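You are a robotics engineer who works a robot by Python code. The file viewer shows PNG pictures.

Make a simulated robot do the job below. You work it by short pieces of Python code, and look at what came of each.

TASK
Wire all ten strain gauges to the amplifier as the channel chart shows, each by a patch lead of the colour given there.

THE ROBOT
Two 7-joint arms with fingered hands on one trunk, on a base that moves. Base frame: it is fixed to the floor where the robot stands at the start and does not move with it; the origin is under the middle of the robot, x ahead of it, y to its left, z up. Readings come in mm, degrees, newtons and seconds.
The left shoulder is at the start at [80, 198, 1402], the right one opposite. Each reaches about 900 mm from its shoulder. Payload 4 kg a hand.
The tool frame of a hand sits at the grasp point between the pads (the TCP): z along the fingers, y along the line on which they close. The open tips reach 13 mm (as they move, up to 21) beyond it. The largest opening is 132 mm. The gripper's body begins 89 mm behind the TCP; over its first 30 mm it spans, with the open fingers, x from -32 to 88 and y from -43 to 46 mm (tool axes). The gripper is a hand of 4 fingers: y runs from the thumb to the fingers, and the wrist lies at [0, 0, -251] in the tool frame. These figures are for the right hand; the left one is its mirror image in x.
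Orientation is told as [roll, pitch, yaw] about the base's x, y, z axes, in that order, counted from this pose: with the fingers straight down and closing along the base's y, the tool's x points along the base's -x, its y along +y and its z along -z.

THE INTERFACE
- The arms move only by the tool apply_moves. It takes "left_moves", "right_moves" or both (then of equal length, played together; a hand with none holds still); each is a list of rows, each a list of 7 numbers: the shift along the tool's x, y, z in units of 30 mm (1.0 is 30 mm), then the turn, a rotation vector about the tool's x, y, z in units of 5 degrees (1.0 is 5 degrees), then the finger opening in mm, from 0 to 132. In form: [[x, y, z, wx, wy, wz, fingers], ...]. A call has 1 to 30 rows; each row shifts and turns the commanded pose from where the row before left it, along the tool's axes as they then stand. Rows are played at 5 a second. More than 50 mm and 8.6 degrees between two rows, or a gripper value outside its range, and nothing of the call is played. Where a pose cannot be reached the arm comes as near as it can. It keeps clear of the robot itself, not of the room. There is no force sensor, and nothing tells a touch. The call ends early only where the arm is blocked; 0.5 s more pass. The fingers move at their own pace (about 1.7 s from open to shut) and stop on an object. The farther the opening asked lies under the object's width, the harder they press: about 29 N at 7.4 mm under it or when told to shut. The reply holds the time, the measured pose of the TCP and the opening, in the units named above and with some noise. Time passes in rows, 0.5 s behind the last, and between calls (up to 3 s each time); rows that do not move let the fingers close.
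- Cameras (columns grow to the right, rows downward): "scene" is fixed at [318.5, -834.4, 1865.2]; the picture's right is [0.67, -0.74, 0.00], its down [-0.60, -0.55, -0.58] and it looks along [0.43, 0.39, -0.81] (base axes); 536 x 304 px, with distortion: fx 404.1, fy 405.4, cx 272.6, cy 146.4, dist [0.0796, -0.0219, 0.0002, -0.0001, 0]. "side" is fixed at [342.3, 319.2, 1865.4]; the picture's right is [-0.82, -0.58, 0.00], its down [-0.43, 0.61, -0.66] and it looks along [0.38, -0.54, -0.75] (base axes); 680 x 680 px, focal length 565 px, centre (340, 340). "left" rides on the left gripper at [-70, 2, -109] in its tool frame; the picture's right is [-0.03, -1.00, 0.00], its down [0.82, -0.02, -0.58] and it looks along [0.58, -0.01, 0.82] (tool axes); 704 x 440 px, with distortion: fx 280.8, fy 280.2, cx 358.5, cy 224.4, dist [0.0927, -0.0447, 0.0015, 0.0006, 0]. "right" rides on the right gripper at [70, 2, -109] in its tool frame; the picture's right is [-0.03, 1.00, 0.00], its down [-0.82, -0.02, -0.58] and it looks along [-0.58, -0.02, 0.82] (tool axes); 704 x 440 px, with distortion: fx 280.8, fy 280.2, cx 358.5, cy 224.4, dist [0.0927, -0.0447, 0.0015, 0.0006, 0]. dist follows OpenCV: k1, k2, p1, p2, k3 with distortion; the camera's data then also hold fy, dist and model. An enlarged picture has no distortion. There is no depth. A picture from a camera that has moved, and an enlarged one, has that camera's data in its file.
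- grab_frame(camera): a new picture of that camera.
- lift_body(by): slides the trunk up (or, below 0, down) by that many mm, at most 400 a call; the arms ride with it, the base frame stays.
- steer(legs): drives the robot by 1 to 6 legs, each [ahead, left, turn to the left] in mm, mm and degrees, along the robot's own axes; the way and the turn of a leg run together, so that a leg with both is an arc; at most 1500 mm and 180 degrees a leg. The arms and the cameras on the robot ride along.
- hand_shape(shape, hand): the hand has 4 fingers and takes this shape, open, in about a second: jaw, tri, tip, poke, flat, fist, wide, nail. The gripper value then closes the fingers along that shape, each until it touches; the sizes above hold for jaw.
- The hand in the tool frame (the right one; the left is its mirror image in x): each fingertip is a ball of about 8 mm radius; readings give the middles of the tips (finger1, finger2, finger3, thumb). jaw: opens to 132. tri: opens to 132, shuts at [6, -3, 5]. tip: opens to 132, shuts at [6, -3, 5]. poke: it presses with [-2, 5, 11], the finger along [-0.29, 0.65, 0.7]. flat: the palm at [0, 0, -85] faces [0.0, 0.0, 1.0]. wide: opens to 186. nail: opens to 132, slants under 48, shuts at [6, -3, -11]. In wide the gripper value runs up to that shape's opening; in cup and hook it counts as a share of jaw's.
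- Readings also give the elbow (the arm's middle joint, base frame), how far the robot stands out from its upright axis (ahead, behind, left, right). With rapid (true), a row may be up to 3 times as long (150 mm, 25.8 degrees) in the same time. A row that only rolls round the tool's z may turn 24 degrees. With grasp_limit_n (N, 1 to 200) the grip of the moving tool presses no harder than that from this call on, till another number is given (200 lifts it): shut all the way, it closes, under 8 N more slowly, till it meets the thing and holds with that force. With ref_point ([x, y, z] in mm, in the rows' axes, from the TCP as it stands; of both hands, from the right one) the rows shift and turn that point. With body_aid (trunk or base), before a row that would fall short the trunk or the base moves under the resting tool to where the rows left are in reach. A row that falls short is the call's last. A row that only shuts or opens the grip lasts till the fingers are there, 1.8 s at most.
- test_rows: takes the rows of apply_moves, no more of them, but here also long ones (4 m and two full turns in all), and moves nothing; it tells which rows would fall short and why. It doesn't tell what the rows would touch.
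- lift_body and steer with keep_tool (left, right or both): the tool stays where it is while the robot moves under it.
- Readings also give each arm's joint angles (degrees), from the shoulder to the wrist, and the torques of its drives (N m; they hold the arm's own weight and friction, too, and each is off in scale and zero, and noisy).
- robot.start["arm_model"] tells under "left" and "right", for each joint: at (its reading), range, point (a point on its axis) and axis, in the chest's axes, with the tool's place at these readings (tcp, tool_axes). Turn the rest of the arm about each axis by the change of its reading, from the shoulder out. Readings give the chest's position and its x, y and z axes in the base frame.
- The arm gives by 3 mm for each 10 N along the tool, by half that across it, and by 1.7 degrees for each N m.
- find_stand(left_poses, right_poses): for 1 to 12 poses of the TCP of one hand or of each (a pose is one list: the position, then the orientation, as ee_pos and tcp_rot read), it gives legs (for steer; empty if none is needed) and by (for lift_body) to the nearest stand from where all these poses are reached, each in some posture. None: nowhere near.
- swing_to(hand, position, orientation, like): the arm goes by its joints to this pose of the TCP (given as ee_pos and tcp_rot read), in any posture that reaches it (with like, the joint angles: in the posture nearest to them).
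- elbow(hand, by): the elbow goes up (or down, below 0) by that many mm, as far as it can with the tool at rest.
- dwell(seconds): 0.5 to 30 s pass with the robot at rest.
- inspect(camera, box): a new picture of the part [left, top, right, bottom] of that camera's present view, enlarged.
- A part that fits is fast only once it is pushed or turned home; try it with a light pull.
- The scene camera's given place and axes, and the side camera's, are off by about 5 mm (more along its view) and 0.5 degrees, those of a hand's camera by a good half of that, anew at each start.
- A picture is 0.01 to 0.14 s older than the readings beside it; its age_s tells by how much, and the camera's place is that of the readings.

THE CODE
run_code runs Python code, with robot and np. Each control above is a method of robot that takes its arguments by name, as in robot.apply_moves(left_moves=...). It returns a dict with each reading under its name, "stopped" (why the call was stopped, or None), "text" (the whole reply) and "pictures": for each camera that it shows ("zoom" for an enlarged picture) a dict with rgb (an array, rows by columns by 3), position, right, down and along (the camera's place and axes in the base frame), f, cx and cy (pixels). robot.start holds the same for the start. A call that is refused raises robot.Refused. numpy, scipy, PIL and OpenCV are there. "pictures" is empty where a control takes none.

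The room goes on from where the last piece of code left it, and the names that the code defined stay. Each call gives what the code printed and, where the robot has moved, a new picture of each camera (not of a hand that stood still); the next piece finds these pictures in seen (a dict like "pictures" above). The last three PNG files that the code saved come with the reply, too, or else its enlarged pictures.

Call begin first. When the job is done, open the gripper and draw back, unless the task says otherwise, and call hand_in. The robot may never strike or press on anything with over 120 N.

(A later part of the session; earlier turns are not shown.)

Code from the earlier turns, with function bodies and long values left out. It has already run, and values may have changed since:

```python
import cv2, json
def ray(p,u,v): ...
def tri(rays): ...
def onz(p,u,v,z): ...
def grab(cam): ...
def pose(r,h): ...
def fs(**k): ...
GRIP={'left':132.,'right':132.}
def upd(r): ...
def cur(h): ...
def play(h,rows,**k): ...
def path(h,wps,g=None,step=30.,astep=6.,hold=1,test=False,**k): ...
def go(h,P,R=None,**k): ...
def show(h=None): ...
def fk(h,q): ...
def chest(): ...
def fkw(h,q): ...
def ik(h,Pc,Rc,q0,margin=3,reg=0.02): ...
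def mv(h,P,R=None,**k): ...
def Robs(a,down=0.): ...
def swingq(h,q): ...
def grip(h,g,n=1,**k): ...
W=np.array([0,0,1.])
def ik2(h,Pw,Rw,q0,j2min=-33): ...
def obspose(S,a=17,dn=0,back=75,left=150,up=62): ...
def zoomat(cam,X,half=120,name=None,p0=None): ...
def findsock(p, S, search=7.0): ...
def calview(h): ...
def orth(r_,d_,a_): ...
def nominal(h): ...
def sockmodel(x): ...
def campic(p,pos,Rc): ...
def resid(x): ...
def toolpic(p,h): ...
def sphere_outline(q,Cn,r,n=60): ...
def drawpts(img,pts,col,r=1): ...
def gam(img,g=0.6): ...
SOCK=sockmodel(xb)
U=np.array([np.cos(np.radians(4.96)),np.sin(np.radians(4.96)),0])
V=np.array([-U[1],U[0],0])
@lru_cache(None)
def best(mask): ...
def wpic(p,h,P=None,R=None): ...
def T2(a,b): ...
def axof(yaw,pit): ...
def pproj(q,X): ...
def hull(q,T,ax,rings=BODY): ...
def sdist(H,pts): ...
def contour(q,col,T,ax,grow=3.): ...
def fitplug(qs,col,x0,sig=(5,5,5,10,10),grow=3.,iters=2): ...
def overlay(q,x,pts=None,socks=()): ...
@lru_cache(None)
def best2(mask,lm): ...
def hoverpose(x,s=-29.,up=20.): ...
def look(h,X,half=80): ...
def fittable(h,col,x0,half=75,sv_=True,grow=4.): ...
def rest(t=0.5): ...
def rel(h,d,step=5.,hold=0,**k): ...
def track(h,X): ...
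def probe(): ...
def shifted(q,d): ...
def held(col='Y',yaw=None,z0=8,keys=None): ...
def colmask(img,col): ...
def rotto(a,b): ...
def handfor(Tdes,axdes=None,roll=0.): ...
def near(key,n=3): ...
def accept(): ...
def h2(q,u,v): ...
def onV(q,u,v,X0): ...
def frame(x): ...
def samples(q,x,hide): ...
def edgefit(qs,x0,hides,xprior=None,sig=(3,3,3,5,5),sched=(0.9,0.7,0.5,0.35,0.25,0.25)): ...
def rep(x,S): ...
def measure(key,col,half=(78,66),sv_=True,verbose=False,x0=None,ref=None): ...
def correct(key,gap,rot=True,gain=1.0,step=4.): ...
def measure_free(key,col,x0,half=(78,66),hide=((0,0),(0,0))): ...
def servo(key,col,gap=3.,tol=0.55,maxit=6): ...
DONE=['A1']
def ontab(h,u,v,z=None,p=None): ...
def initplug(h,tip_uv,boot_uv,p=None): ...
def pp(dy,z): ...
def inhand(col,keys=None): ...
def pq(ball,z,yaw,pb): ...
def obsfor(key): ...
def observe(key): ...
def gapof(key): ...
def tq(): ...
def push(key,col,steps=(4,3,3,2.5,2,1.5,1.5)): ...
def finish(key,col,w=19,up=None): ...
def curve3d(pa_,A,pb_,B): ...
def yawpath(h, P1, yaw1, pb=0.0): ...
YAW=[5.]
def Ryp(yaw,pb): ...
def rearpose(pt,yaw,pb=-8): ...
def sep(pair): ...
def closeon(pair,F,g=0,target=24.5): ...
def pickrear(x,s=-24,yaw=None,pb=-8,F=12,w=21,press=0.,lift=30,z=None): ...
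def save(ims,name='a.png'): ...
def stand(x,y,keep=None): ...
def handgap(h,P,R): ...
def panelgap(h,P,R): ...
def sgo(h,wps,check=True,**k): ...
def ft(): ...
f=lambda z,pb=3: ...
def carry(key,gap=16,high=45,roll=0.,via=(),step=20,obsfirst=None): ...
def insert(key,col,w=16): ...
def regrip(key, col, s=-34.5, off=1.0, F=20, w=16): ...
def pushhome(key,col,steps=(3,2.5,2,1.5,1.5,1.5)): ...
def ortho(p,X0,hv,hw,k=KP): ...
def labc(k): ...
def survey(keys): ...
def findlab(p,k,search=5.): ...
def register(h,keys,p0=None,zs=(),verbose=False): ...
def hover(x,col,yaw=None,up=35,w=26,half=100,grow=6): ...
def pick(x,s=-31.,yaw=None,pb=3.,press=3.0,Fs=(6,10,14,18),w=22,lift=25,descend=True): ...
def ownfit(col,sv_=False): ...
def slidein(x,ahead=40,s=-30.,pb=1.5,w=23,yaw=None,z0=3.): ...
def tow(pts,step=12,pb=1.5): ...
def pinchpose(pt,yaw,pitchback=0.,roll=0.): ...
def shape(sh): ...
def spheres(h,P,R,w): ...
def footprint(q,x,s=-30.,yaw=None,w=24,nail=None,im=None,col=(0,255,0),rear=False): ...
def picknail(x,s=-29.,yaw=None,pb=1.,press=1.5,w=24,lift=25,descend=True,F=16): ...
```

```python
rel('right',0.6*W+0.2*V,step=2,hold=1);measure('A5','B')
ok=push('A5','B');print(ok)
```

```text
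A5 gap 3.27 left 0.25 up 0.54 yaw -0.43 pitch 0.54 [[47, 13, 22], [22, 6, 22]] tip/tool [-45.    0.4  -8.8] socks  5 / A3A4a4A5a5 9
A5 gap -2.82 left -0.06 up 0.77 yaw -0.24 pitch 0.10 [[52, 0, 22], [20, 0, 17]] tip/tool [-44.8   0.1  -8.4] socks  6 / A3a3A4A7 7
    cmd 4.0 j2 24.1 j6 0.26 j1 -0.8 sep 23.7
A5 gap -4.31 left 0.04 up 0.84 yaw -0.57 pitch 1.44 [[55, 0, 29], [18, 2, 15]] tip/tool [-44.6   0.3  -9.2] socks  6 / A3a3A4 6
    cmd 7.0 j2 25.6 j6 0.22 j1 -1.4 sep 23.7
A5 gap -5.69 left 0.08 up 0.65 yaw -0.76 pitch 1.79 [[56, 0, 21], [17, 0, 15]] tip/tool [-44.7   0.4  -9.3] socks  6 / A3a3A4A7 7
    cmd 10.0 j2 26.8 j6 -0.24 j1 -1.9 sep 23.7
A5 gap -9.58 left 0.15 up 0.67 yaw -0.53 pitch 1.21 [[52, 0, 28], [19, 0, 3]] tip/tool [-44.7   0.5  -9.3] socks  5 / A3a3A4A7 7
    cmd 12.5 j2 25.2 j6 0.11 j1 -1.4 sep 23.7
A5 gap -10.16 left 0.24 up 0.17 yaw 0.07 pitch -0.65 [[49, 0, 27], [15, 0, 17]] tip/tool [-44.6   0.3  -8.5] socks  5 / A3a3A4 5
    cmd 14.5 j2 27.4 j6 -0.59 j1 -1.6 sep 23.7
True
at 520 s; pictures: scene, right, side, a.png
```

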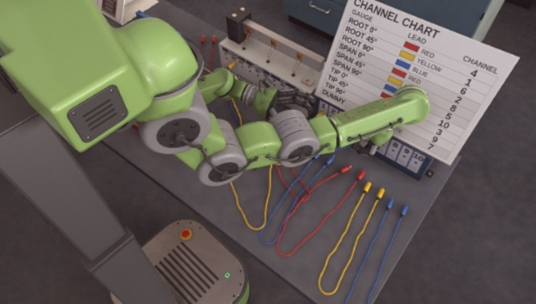

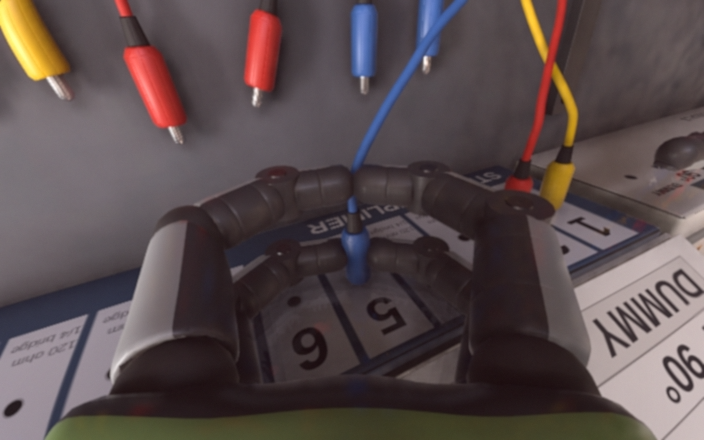

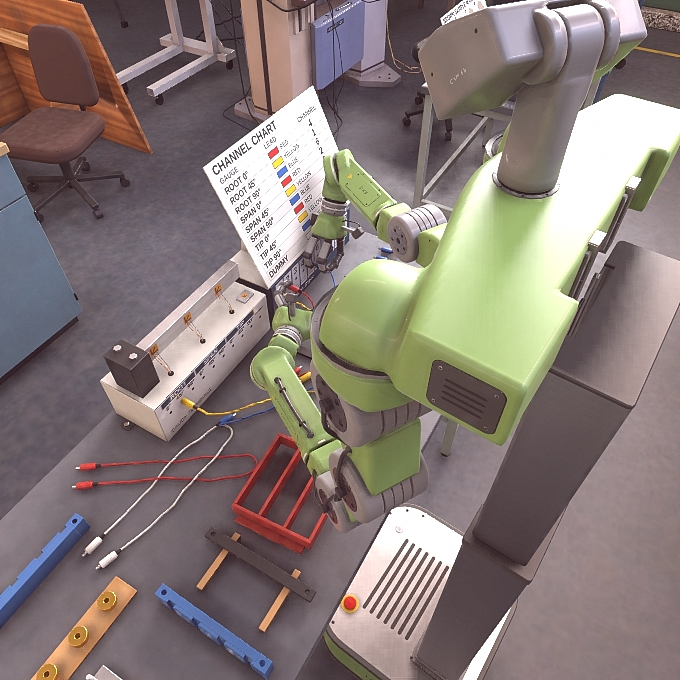

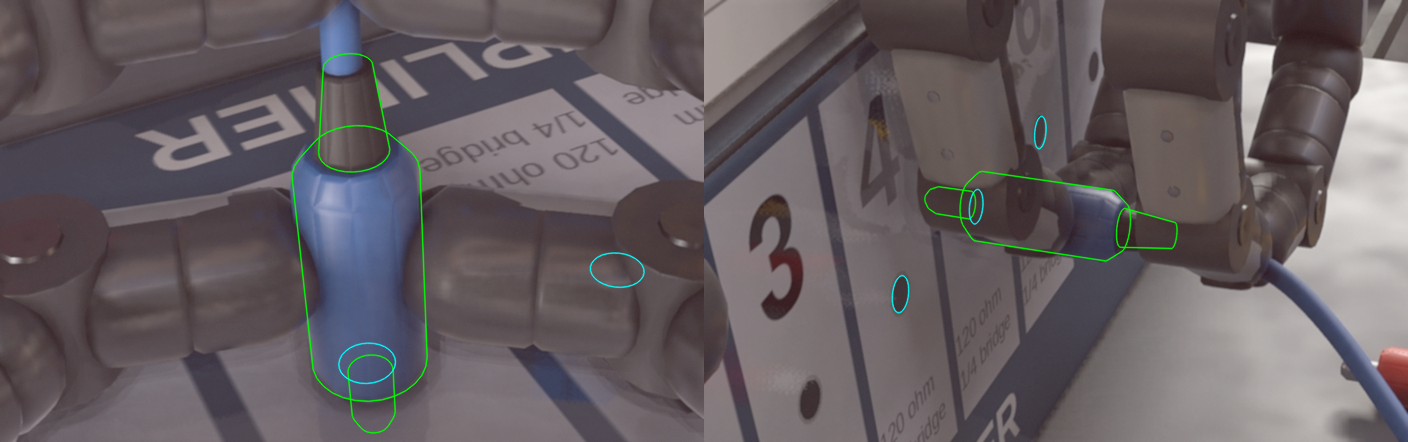

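```python
print(finish('A5','B',w=22));print(DONE)
```

```text
A5 gap -10.15 left 0.23 up 0.16 yaw -0.54 pitch -0.84 [[54, 0, 26], [20, 0, 8]] tip/tool [-45.4  -0.1  -8.2] socks  5 / A3a3A4A7 7
   pull j6 1.07
A5 gap -9.58 left 0.42 up 0.60 yaw 0.24 pitch -0.09 | gap -9.60 left -0.06 up 0.74 yaw -0.83 pitch 0.35 [[101, 0, 20], [92, 0, 34]]
True
['A1', 'G2', 'A2', 'A5']
at 524 s; pictures: scene, right, side, a.png
```

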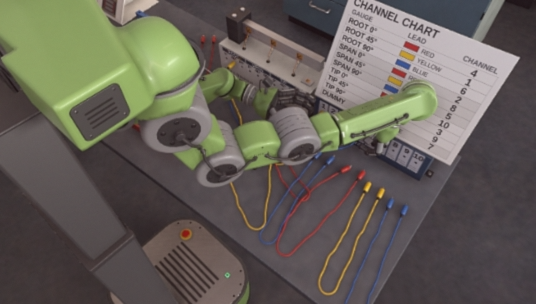

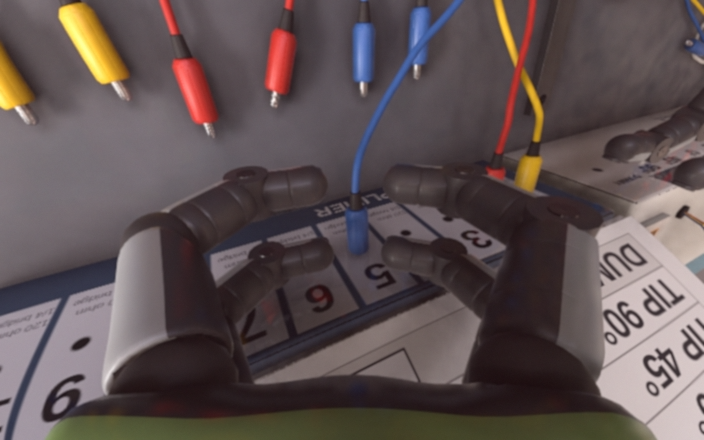

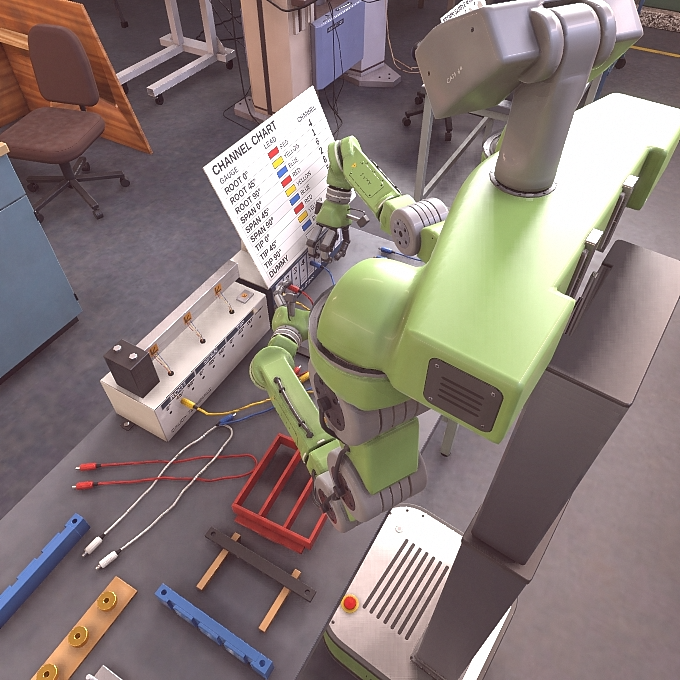

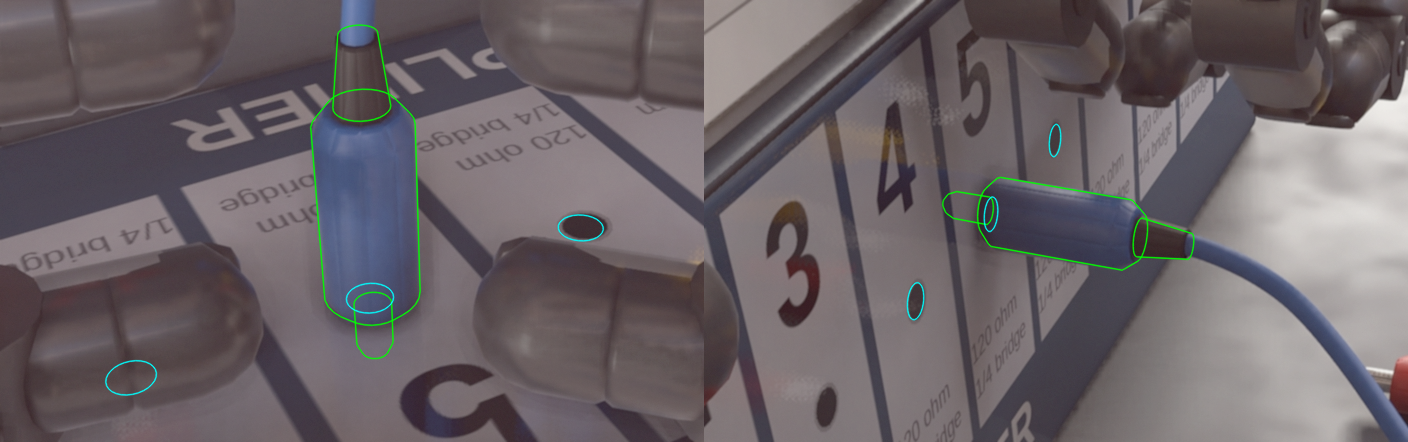

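```python
P,R=cur('right')
sgo('right',[(P-25*U+50*W,R)],step=15,hold=0)
observe('G2')
sgo('right',[pinchpose([900,-480,1040],5,0),pinchpose([880,-220,1020],5,0)],g=60,step=30,astep=8,hold=3);YAW[0]=5
q=wpic(grab('right'),'right');save([cv2.resize(gam(q['rgb'],.7),None,fx=2,fy=2,interpolation=cv2.INTER_CUBIC)])
```

```text
left [910.0, 99.2, 976.5] [-0.3, -79.8, -65.6] w 91.1 q [51.3, 7.7, 21.7, 56.6, 143.4, -155.7, 57.2] el [618.6, 89.6, 1081.5]
base [452.3, -210.6, -0.1] chest [453.8, -212.9, 1374.3] t 530.5
at 535 s; pictures: scene, right, left, side, a.png
```

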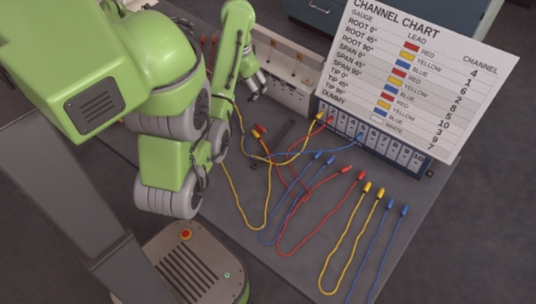

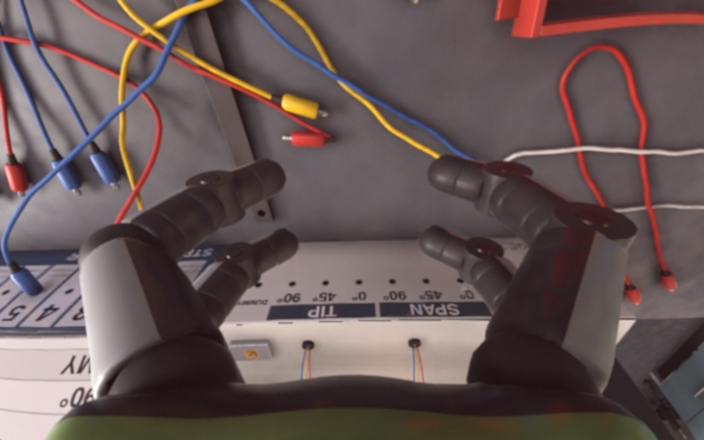

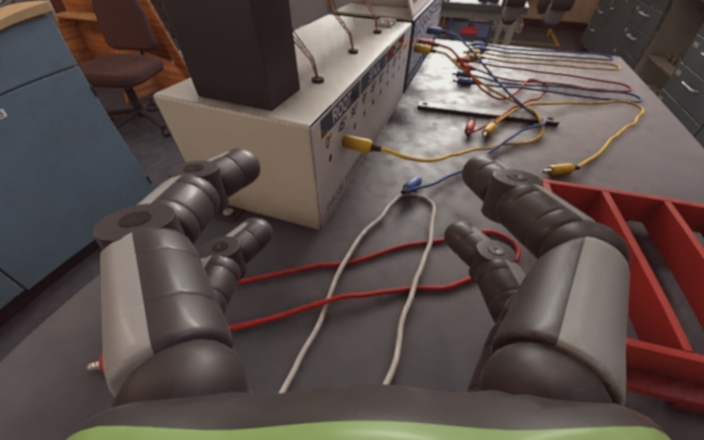

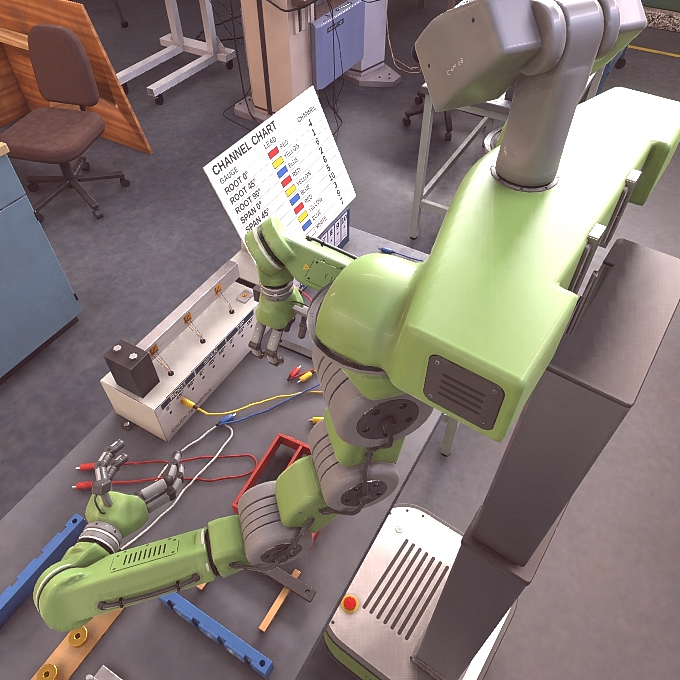

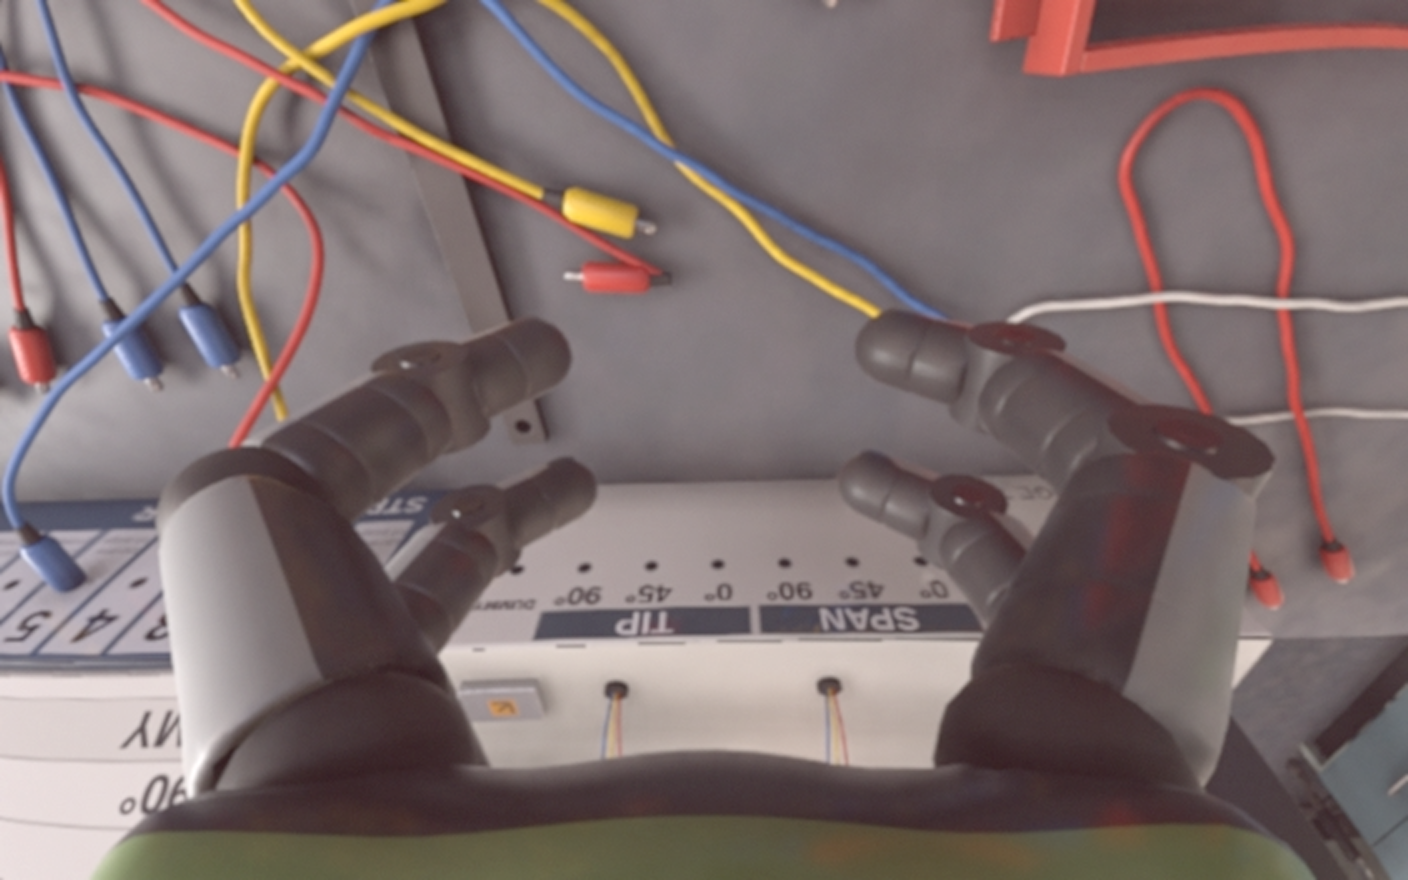

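```python
sgo('right',yawpath('right',[880,-115,965],55,0),g=60,step=25,astep=8,hold=3)
q=wpic(grab('right'),'right');ql=wpic(grab('left'),'left')
zl=look('left',[905,-85,870],90)[1]
save([cv2.resize(gam(q['rgb'],.7),None,fx=2,fy=2,interpolation=cv2.INTER_CUBIC)]);save([gam(zl['rgb'],.7)],'b.png')
```

```text
at 537 s; pictures: scene, right, side, a.png, b.png
```

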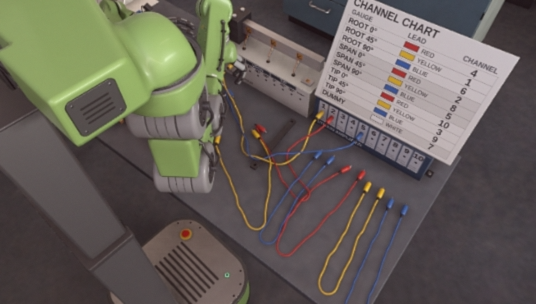

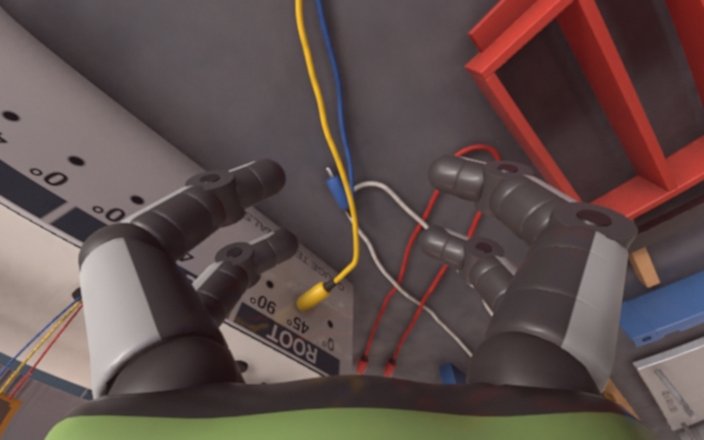

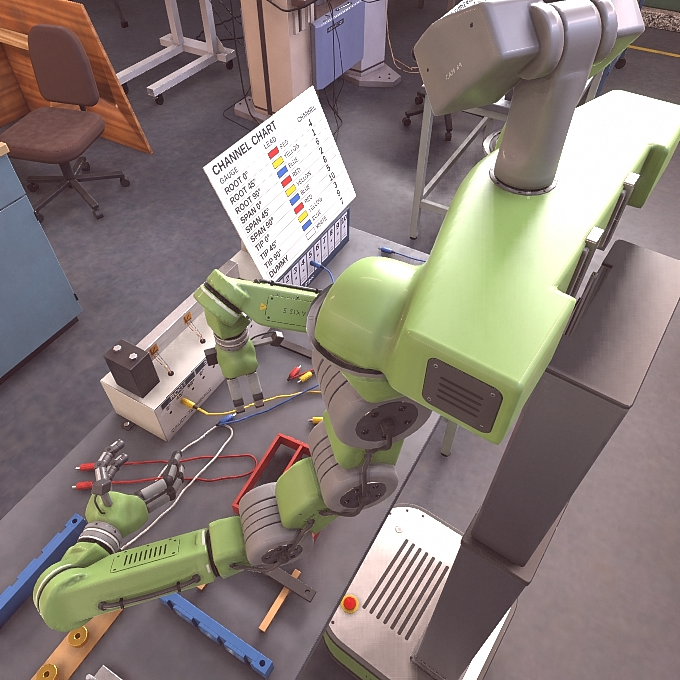

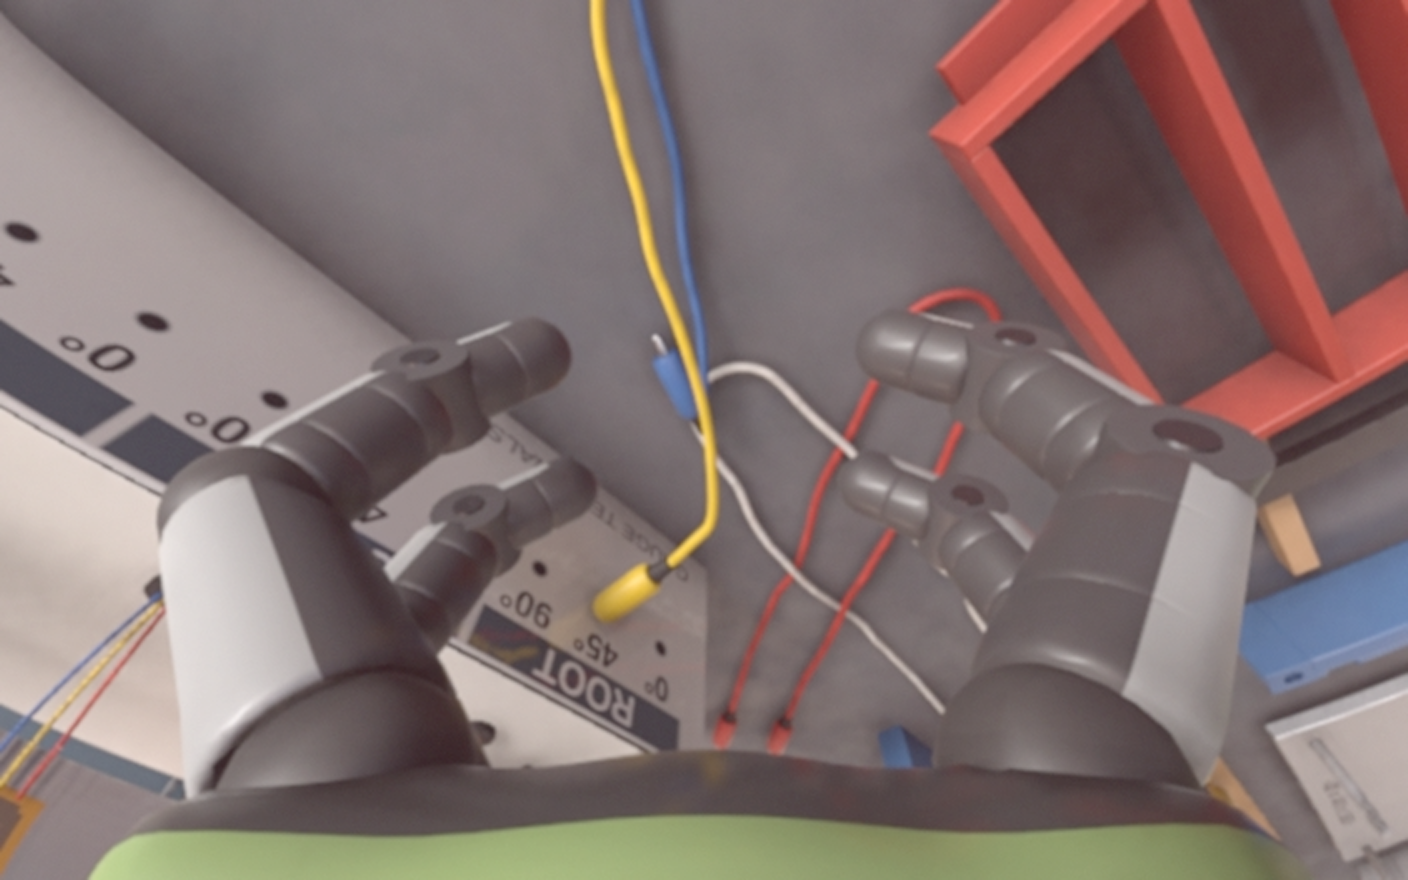

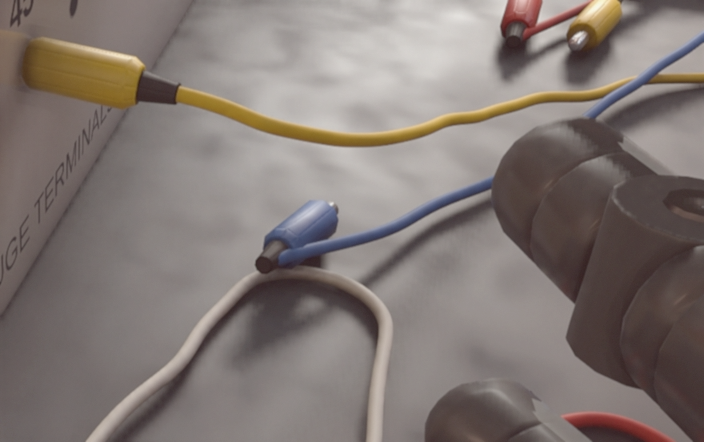

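```python
qr=look('right',[890,-130,865],110)[1];ql=look('left',[890,-130,865],110)[1]
save([gam(qr['rgb'],.7),gam(ql['rgb'],.7)])
```

```text
at 537 s; pictures: a.png
```

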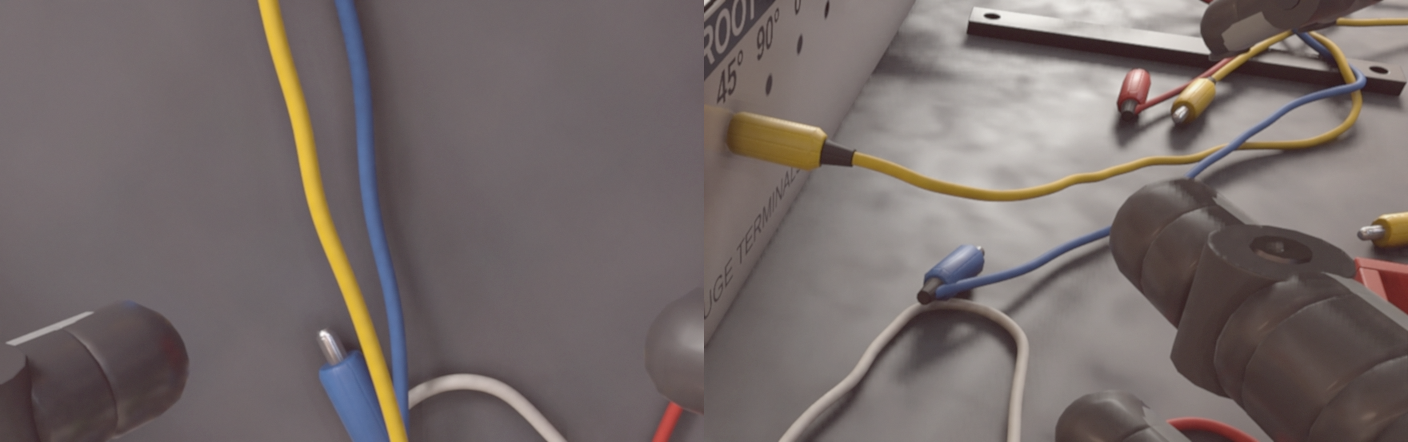

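```python
print('yellow');curve3d(qr,[(268,5),(293,100),(312,200),(350,295),(378,365),(397,435)],ql,[(u-704,v) for u,v in[(860,158),(905,175),(950,189),(1000,195),(1045,191),(1075,179),(1110,174),(1145,161),(1185,160),(1220,148),(1300,145),(1345,130)]])
print('blue');curve3d(qr,[(344,5),(361,100),(371,200),(390,290),(398,360),(401,400)],ql,[(u-704,v) for u,v in[(945,290),(1020,273),(1070,245),(1110,234),(1190,178),(1230,148),(1280,113),(1310,98)]])
print(tri([ray(qr,324,333),ray(ql,982-704,249)]))
print(onz(ql,925-704,297,862))
```

```text
yellow
(268, 5) [ 876. -173.  867.] 0.2
(293, 100) [ 883. -157.  872.] 0.1
(312, 200) [ 892. -140.  877.] 0.1
(350, 295) [ 897. -120.  883.] 0.0
(378, 365) [ 900. -105.  889.] 0.2
(397, 435) [905. -91. 894.] 0.0
blue
(344, 5) [ 866. -164.  853.] 0.2
(361, 100) [ 875. -147.  852.] 0.1
(371, 200) [ 886. -128.  855.] 0.0
(390, 290) [ 896. -108.  855.] 0.2
(398, 360) [905. -92. 858.] 0.1
(401, 400) [911. -83. 860.] 0.2
(array([ 915.91, -109.27,  856.5 ]), [0.32248859788808826, 0.322488597888061])
[924.78 -64.07 862.  ]
at 537 s; pictures: none, as the robot has not moved
```

```python
def blade(pts,yaw,pb=15,step=8,hold=1):
    sgo('right',[pinchpose(p,yaw,pb) for p in pts],step=step,astep=6,hold=hold)
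def top(scale=2,g=.7,name='a.png'):
    q=wpic(grab('right'),'right');save([cv2.resize(gam(q['rgb'],g),None,fx=scale,fy=scale,interpolation=cv2.INTER_CUBIC)],name);return q
grip('right',3,2,grasp_limit_n=5)
P1,R1=pinchpose([866,-145,935],-20,15)
sgo('right',yawpath('right',P1,-20,15),step=20,astep=8,hold=0)
blade([[866,-145,885],[866,-145,870]],-20)
blade([[900,-157,870],[945,-175,868]],-20,step=6)
blade([[935,-172,875],[920,-165,935]],-20)
sgo('right',yawpath('right',[880,-135,965],55,0),g=60,step=25,astep=8,hold=3)
q=top()
```

```text
Traceback (most recent call last):
  File "code108", line 9, in <module>
    blade([[900,-157,870],[945,-175,868]],-20,step=6)
    ~~~~~^^^^^^^^^^^^^^^^^^^^^^^^^^^^^^^^^^^^^^^^^^^^
  File "code108", line 2, in blade
    sgo('right',[pinchpose(p,yaw,pb) for p in pts],step=step,astep=6,hold=hold)
    ~~~^^^^^^^^^^^^^^^^^^^^^^^^^^^^^^^^^^^^^^^^^^^^^^^^^^^^^^^^^^^^^^^^^^^^^^^^
  File "code71", line 30, in sgo
    if panelgap(h,Pt,Rt)<min(2,p0-1): raise RuntimeError(f'panel too near at {Pt}: {panelgap(h,Pt,Rt):.0f}')
                                      ^^^^^^^^^^^^^^^^^^^^^^^^^^^^^^^^^^^^^^^^^^^^^^^^^^^^^^^^^^^^^^^^^^^^^^
RuntimeError: panel too near at [ 925.99 -168.08  862.03]: -1
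at 544 s; pictures: scene, right, side
```

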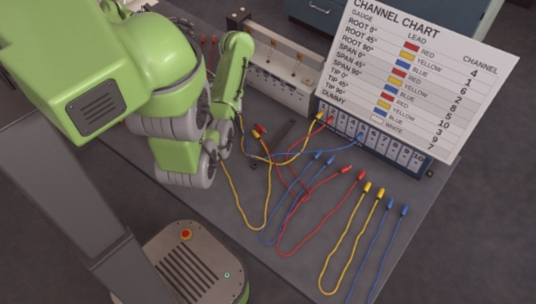

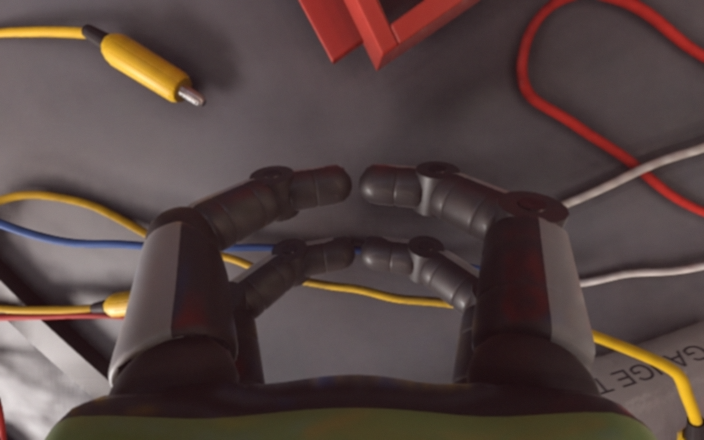

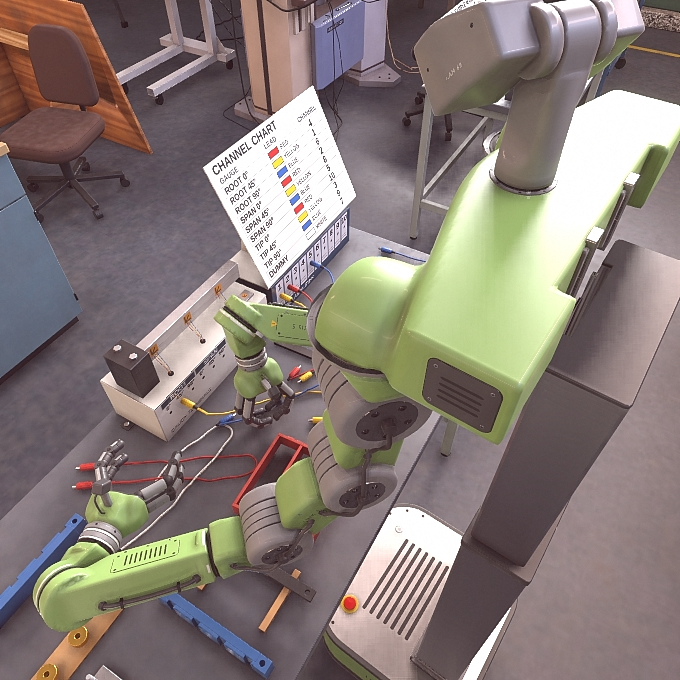

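```python
sgo('right',[pinchpose([895,-156,870],-20,13),pinchpose([920,-166,869],-15,9),pinchpose([940,-172,868],-10,6)],step=6,astep=6,hold=1);YAW[0]=-10
blade([[925,-168,878],[912,-162,935]],-10,6)
sgo('right',yawpath('right',[880,-135,965],55,0),g=60,step=25,astep=8,hold=3)
q=top()
```

```text
at 553 s; pictures: scene, right, side, a.png
```

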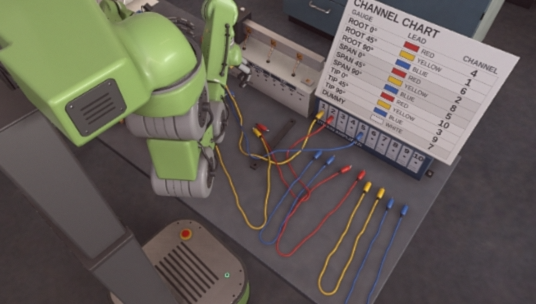

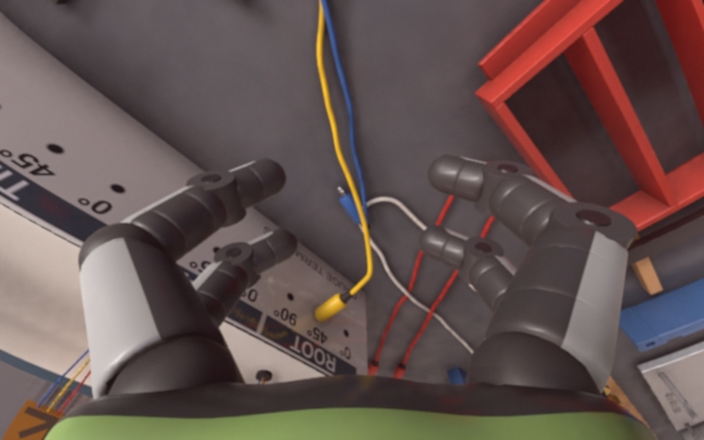

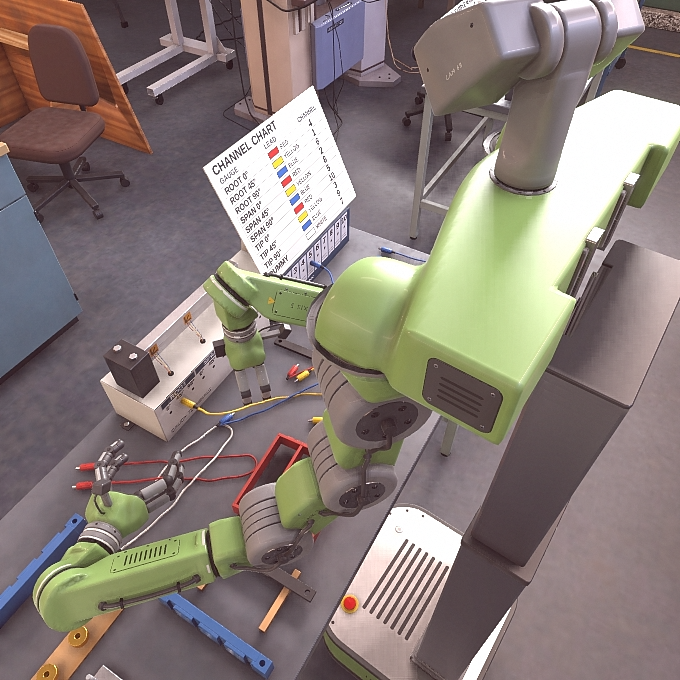

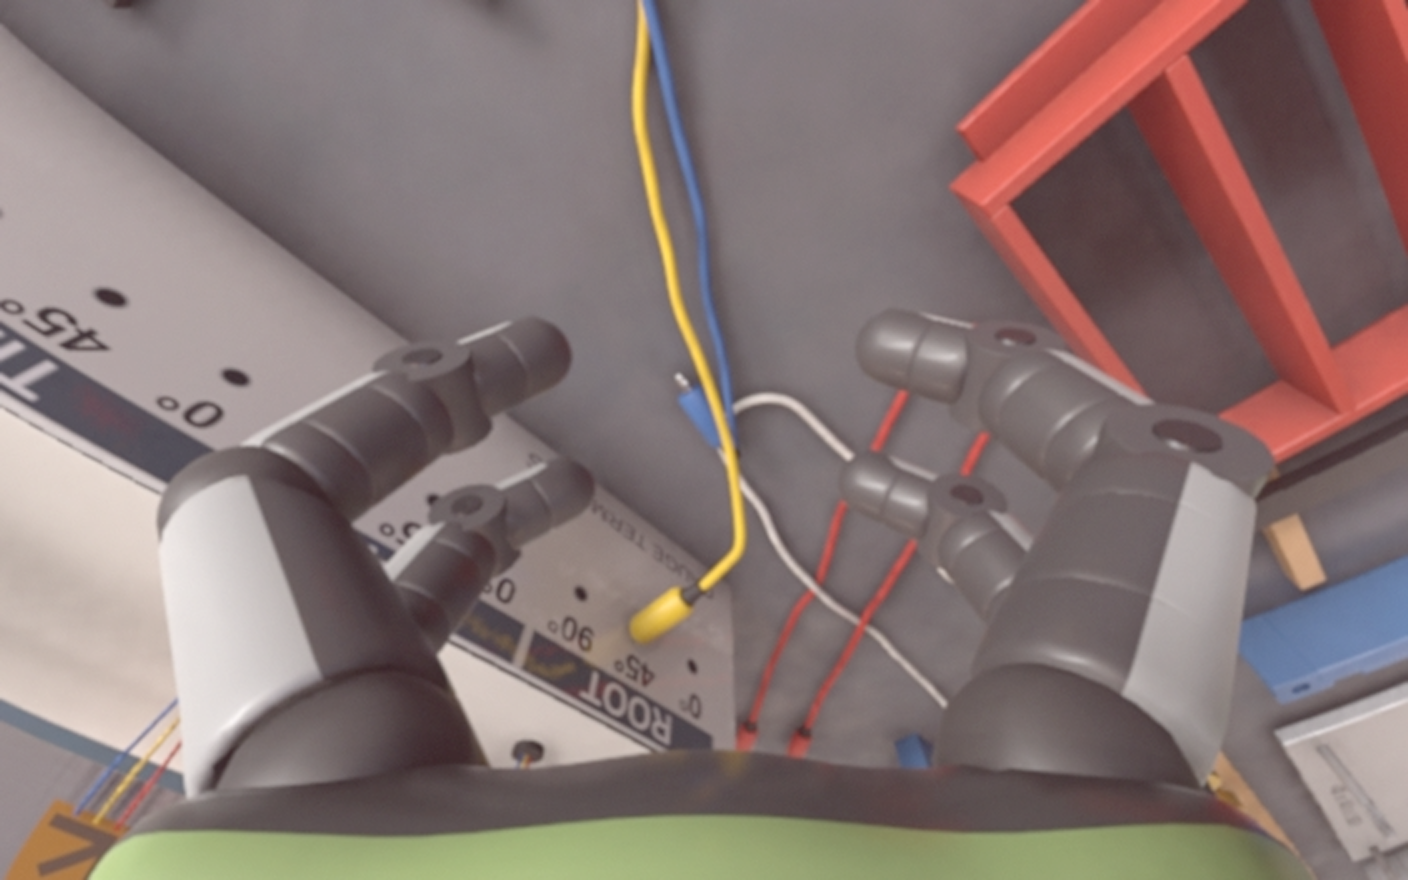

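```python
xb=np.array([915.3,-112.5,856.5,-101,0])
ax=axof(xb[3],0);lat=np.cross(W,ax)  # lat points to +x here
pt=lambda s,l,z:[*(xb[:3]+s*ax+l*lat)[:2],z]
P1,R1=pinchpose(pt(22,22,950),-101,22)
sgo('right',yawpath('right',P1,-101,22),g=17,step=20,astep=8,hold=2,grasp_limit_n=200)
sgo('right',[pinchpose(pt(22,22,895),-101,22)],step=10,hold=3)
print(ft());show('right')
q=wpic(grab('right'),'right');zl=look('left',[915,-110,870],90)[1]
save([gam(q['rgb'],.7),gam(zl['rgb'],.7)])
```

```text
Traceback (most recent call last):
  File "code110", line 5, in <module>
    sgo('right',yawpath('right',P1,-101,22),g=17,step=20,astep=8,hold=2,grasp_limit_n=200)
    ~~~^^^^^^^^^^^^^^^^^^^^^^^^^^^^^^^^^^^^^^^^^^^^^^^^^^^^^^^^^^^^^^^^^^^^^^^^^^^^^^^^^^^
  File "code71", line 30, in sgo
    if panelgap(h,Pt,Rt)<min(2,p0-1): raise RuntimeError(f'panel too near at {Pt}: {panelgap(h,Pt,Rt):.0f}')
                                      ^^^^^^^^^^^^^^^^^^^^^^^^^^^^^^^^^^^^^^^^^^^^^^^^^^^^^^^^^^^^^^^^^^^^^^
RuntimeError: panel too near at [ 933.99 -118.79  947.53]: 2
at 553 s; pictures: none, as the robot has not moved
```

```python
YAW[0]=55
GRIP['right']=17.
for p in [pt(22,22,950),pt(22,22,895),pt(22,22,866),pt(22,0,862),pt(-24,0,862)]:
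    print(np.round(p),panelgap('right',*pinchpose(p,-101,22)))
P1,R1=pinchpose([890,-140,950],-101,22)
sgo('right',yawpath('right',P1,-101,22),g=17,step=20,astep=8,hold=2,grasp_limit_n=200)
sgo('right',[pinchpose(pt(22,20,940),-101,22),pinchpose(pt(22,20,897),-101,22)],step=10,hold=3)
print(ft());show('right')
q=wpic(grab('right'),'right');zl=look('left',[915,-110,870],90)[1]
save([gam(q['rgb'],.7),gam(zl['rgb'],.7)])
```

```text
[ 933. -138.  950.] 11.329164850363593
[ 933. -138.  895.] -3.8165629691931127
[ 933. -138.  866.] -3.8165629691931127
[ 911. -134.  862.] 17.335422673398547
[920. -89. 862.] 4.686977407265978
Traceback (most recent call last):
  File "code111", line 6, in <module>
    sgo('right',yawpath('right',P1,-101,22),g=17,step=20,astep=8,hold=2,grasp_limit_n=200)
    ~~~^^^^^^^^^^^^^^^^^^^^^^^^^^^^^^^^^^^^^^^^^^^^^^^^^^^^^^^^^^^^^^^^^^^^^^^^^^^^^^^^^^^
  File "code71", line 33, in sgo
    if not t.startswith('every row'): raise RuntimeError(t[:700])
                                      ^^^^^^^^^^^^^^^^^^^^^^^^^^^
RuntimeError: right hand would fall short: row 21 (row 21: joint 7 at its end (1 is at the shoulder); short by 1.0 mm and 3.0 degrees; another posture of the arm reaches the last pose; with body_aid the robot looks for a place from which the rows are in reach)
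right fingertips at the last pose, as now bent (base frame): [[934.0, -110.0, 955.0], [927.0, -142.0, 941.0], [853.0, -128.0, 941.0], [859.0, -94.0, 955.0]]
at 553 s; pictures: scene, side
```

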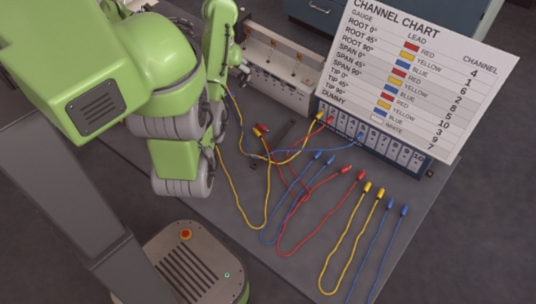

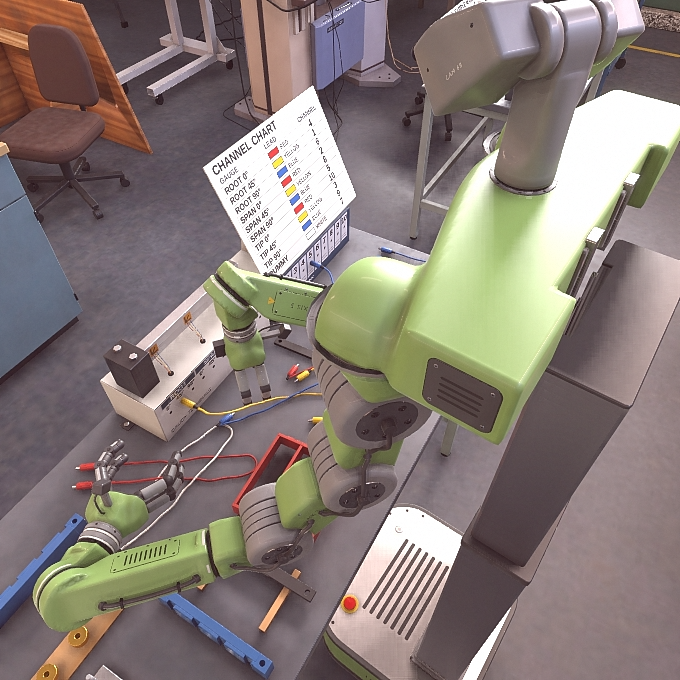

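```python
YAW[0]=55
c0=np.array([887.,-126,0]);ax=axof(62,0);lat=-np.cross(W,ax)  # toward +x
pc=lambda l,z:pinchpose([*(c0+l*lat)[:2],z],62,12)
grip('right',12,2,grasp_limit_n=200)
sgo('right',[pc(-24,930),pc(-24,870)],step=10,hold=1);YAW[0]=62
sgo('right',[pc(2,869),pc(0,864)],step=4,hold=2)
print(ft())
zr=look('right',[887,-126,860],130)[1];zl=look('left',[895,-115,870],90)[1]
save([gam(zr['rgb'],.7),gam(zl['rgb'],.7)])
```

```text
front sep 26.5 z -10.9 rear sep 28.7 z -10.8 tcp z 857.9 j3 10.84 j4 4.72
at 560 s; pictures: scene, right, side, a.png
```

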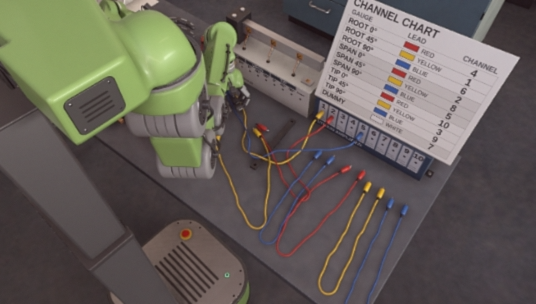

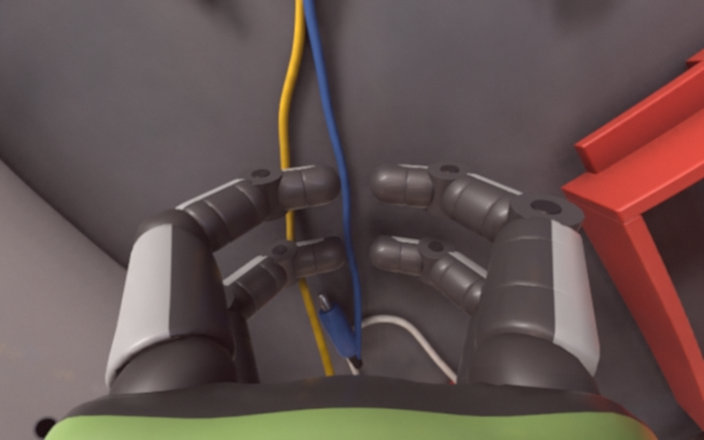

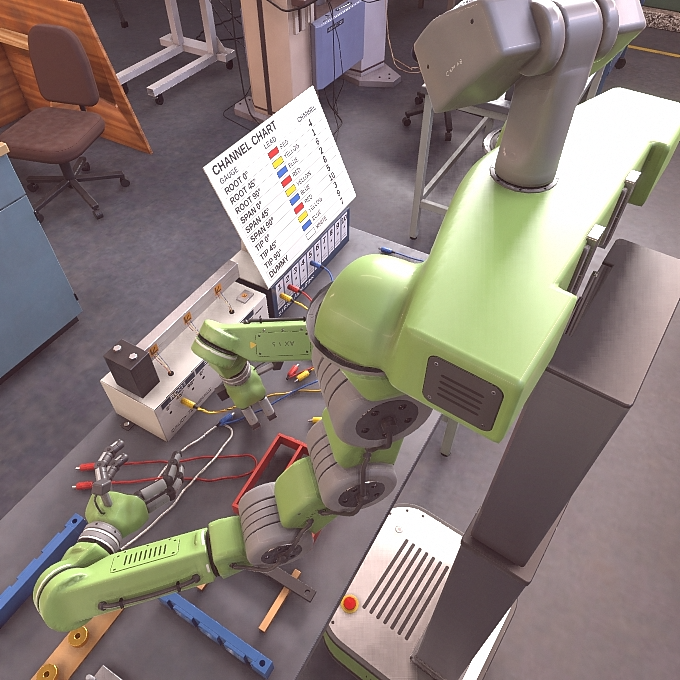

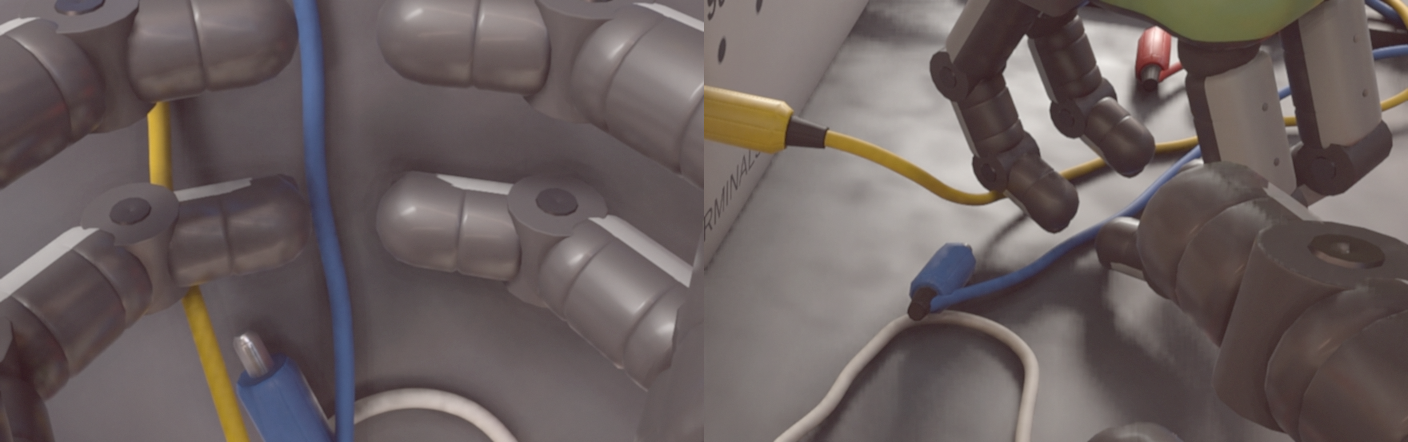

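```python
sgo('right',[pc(3,864),pc(3,858.5)],step=3,hold=1);print(ft())
grip('right',0,2,grasp_limit_n=5);rest(1.0);print(ft())
grip('right',0,2,grasp_limit_n=9);rest(.6);print(ft())
sgo('right',[pc(0,868),pc(-18,880)],step=4,hold=2);print(ft())
zr=look('right',[887,-116,870],130)[1];zl=look('left',[895,-115,870],90)[1]
save([gam(zr['rgb'],.7),gam(zl['rgb'],.7)])
```

```text
front sep 26.5 z -10.9 rear sep 28.7 z -10.8 tcp z 852.4 j3 10.95 j4 4.86
front sep 14.3 z -9.6 rear sep 13.1 z -10.6 tcp z 853.9 j3 9.83 j4 4.19
front sep 14.3 z -9.6 rear sep 13.1 z -10.6 tcp z 853.9 j3 9.72 j4 4.43
front sep 14.2 z -9.6 rear sep 13.1 z -10.6 tcp z 869.0 j3 11.34 j4 4.81
at 568 s; pictures: scene, right, side, a.png
```

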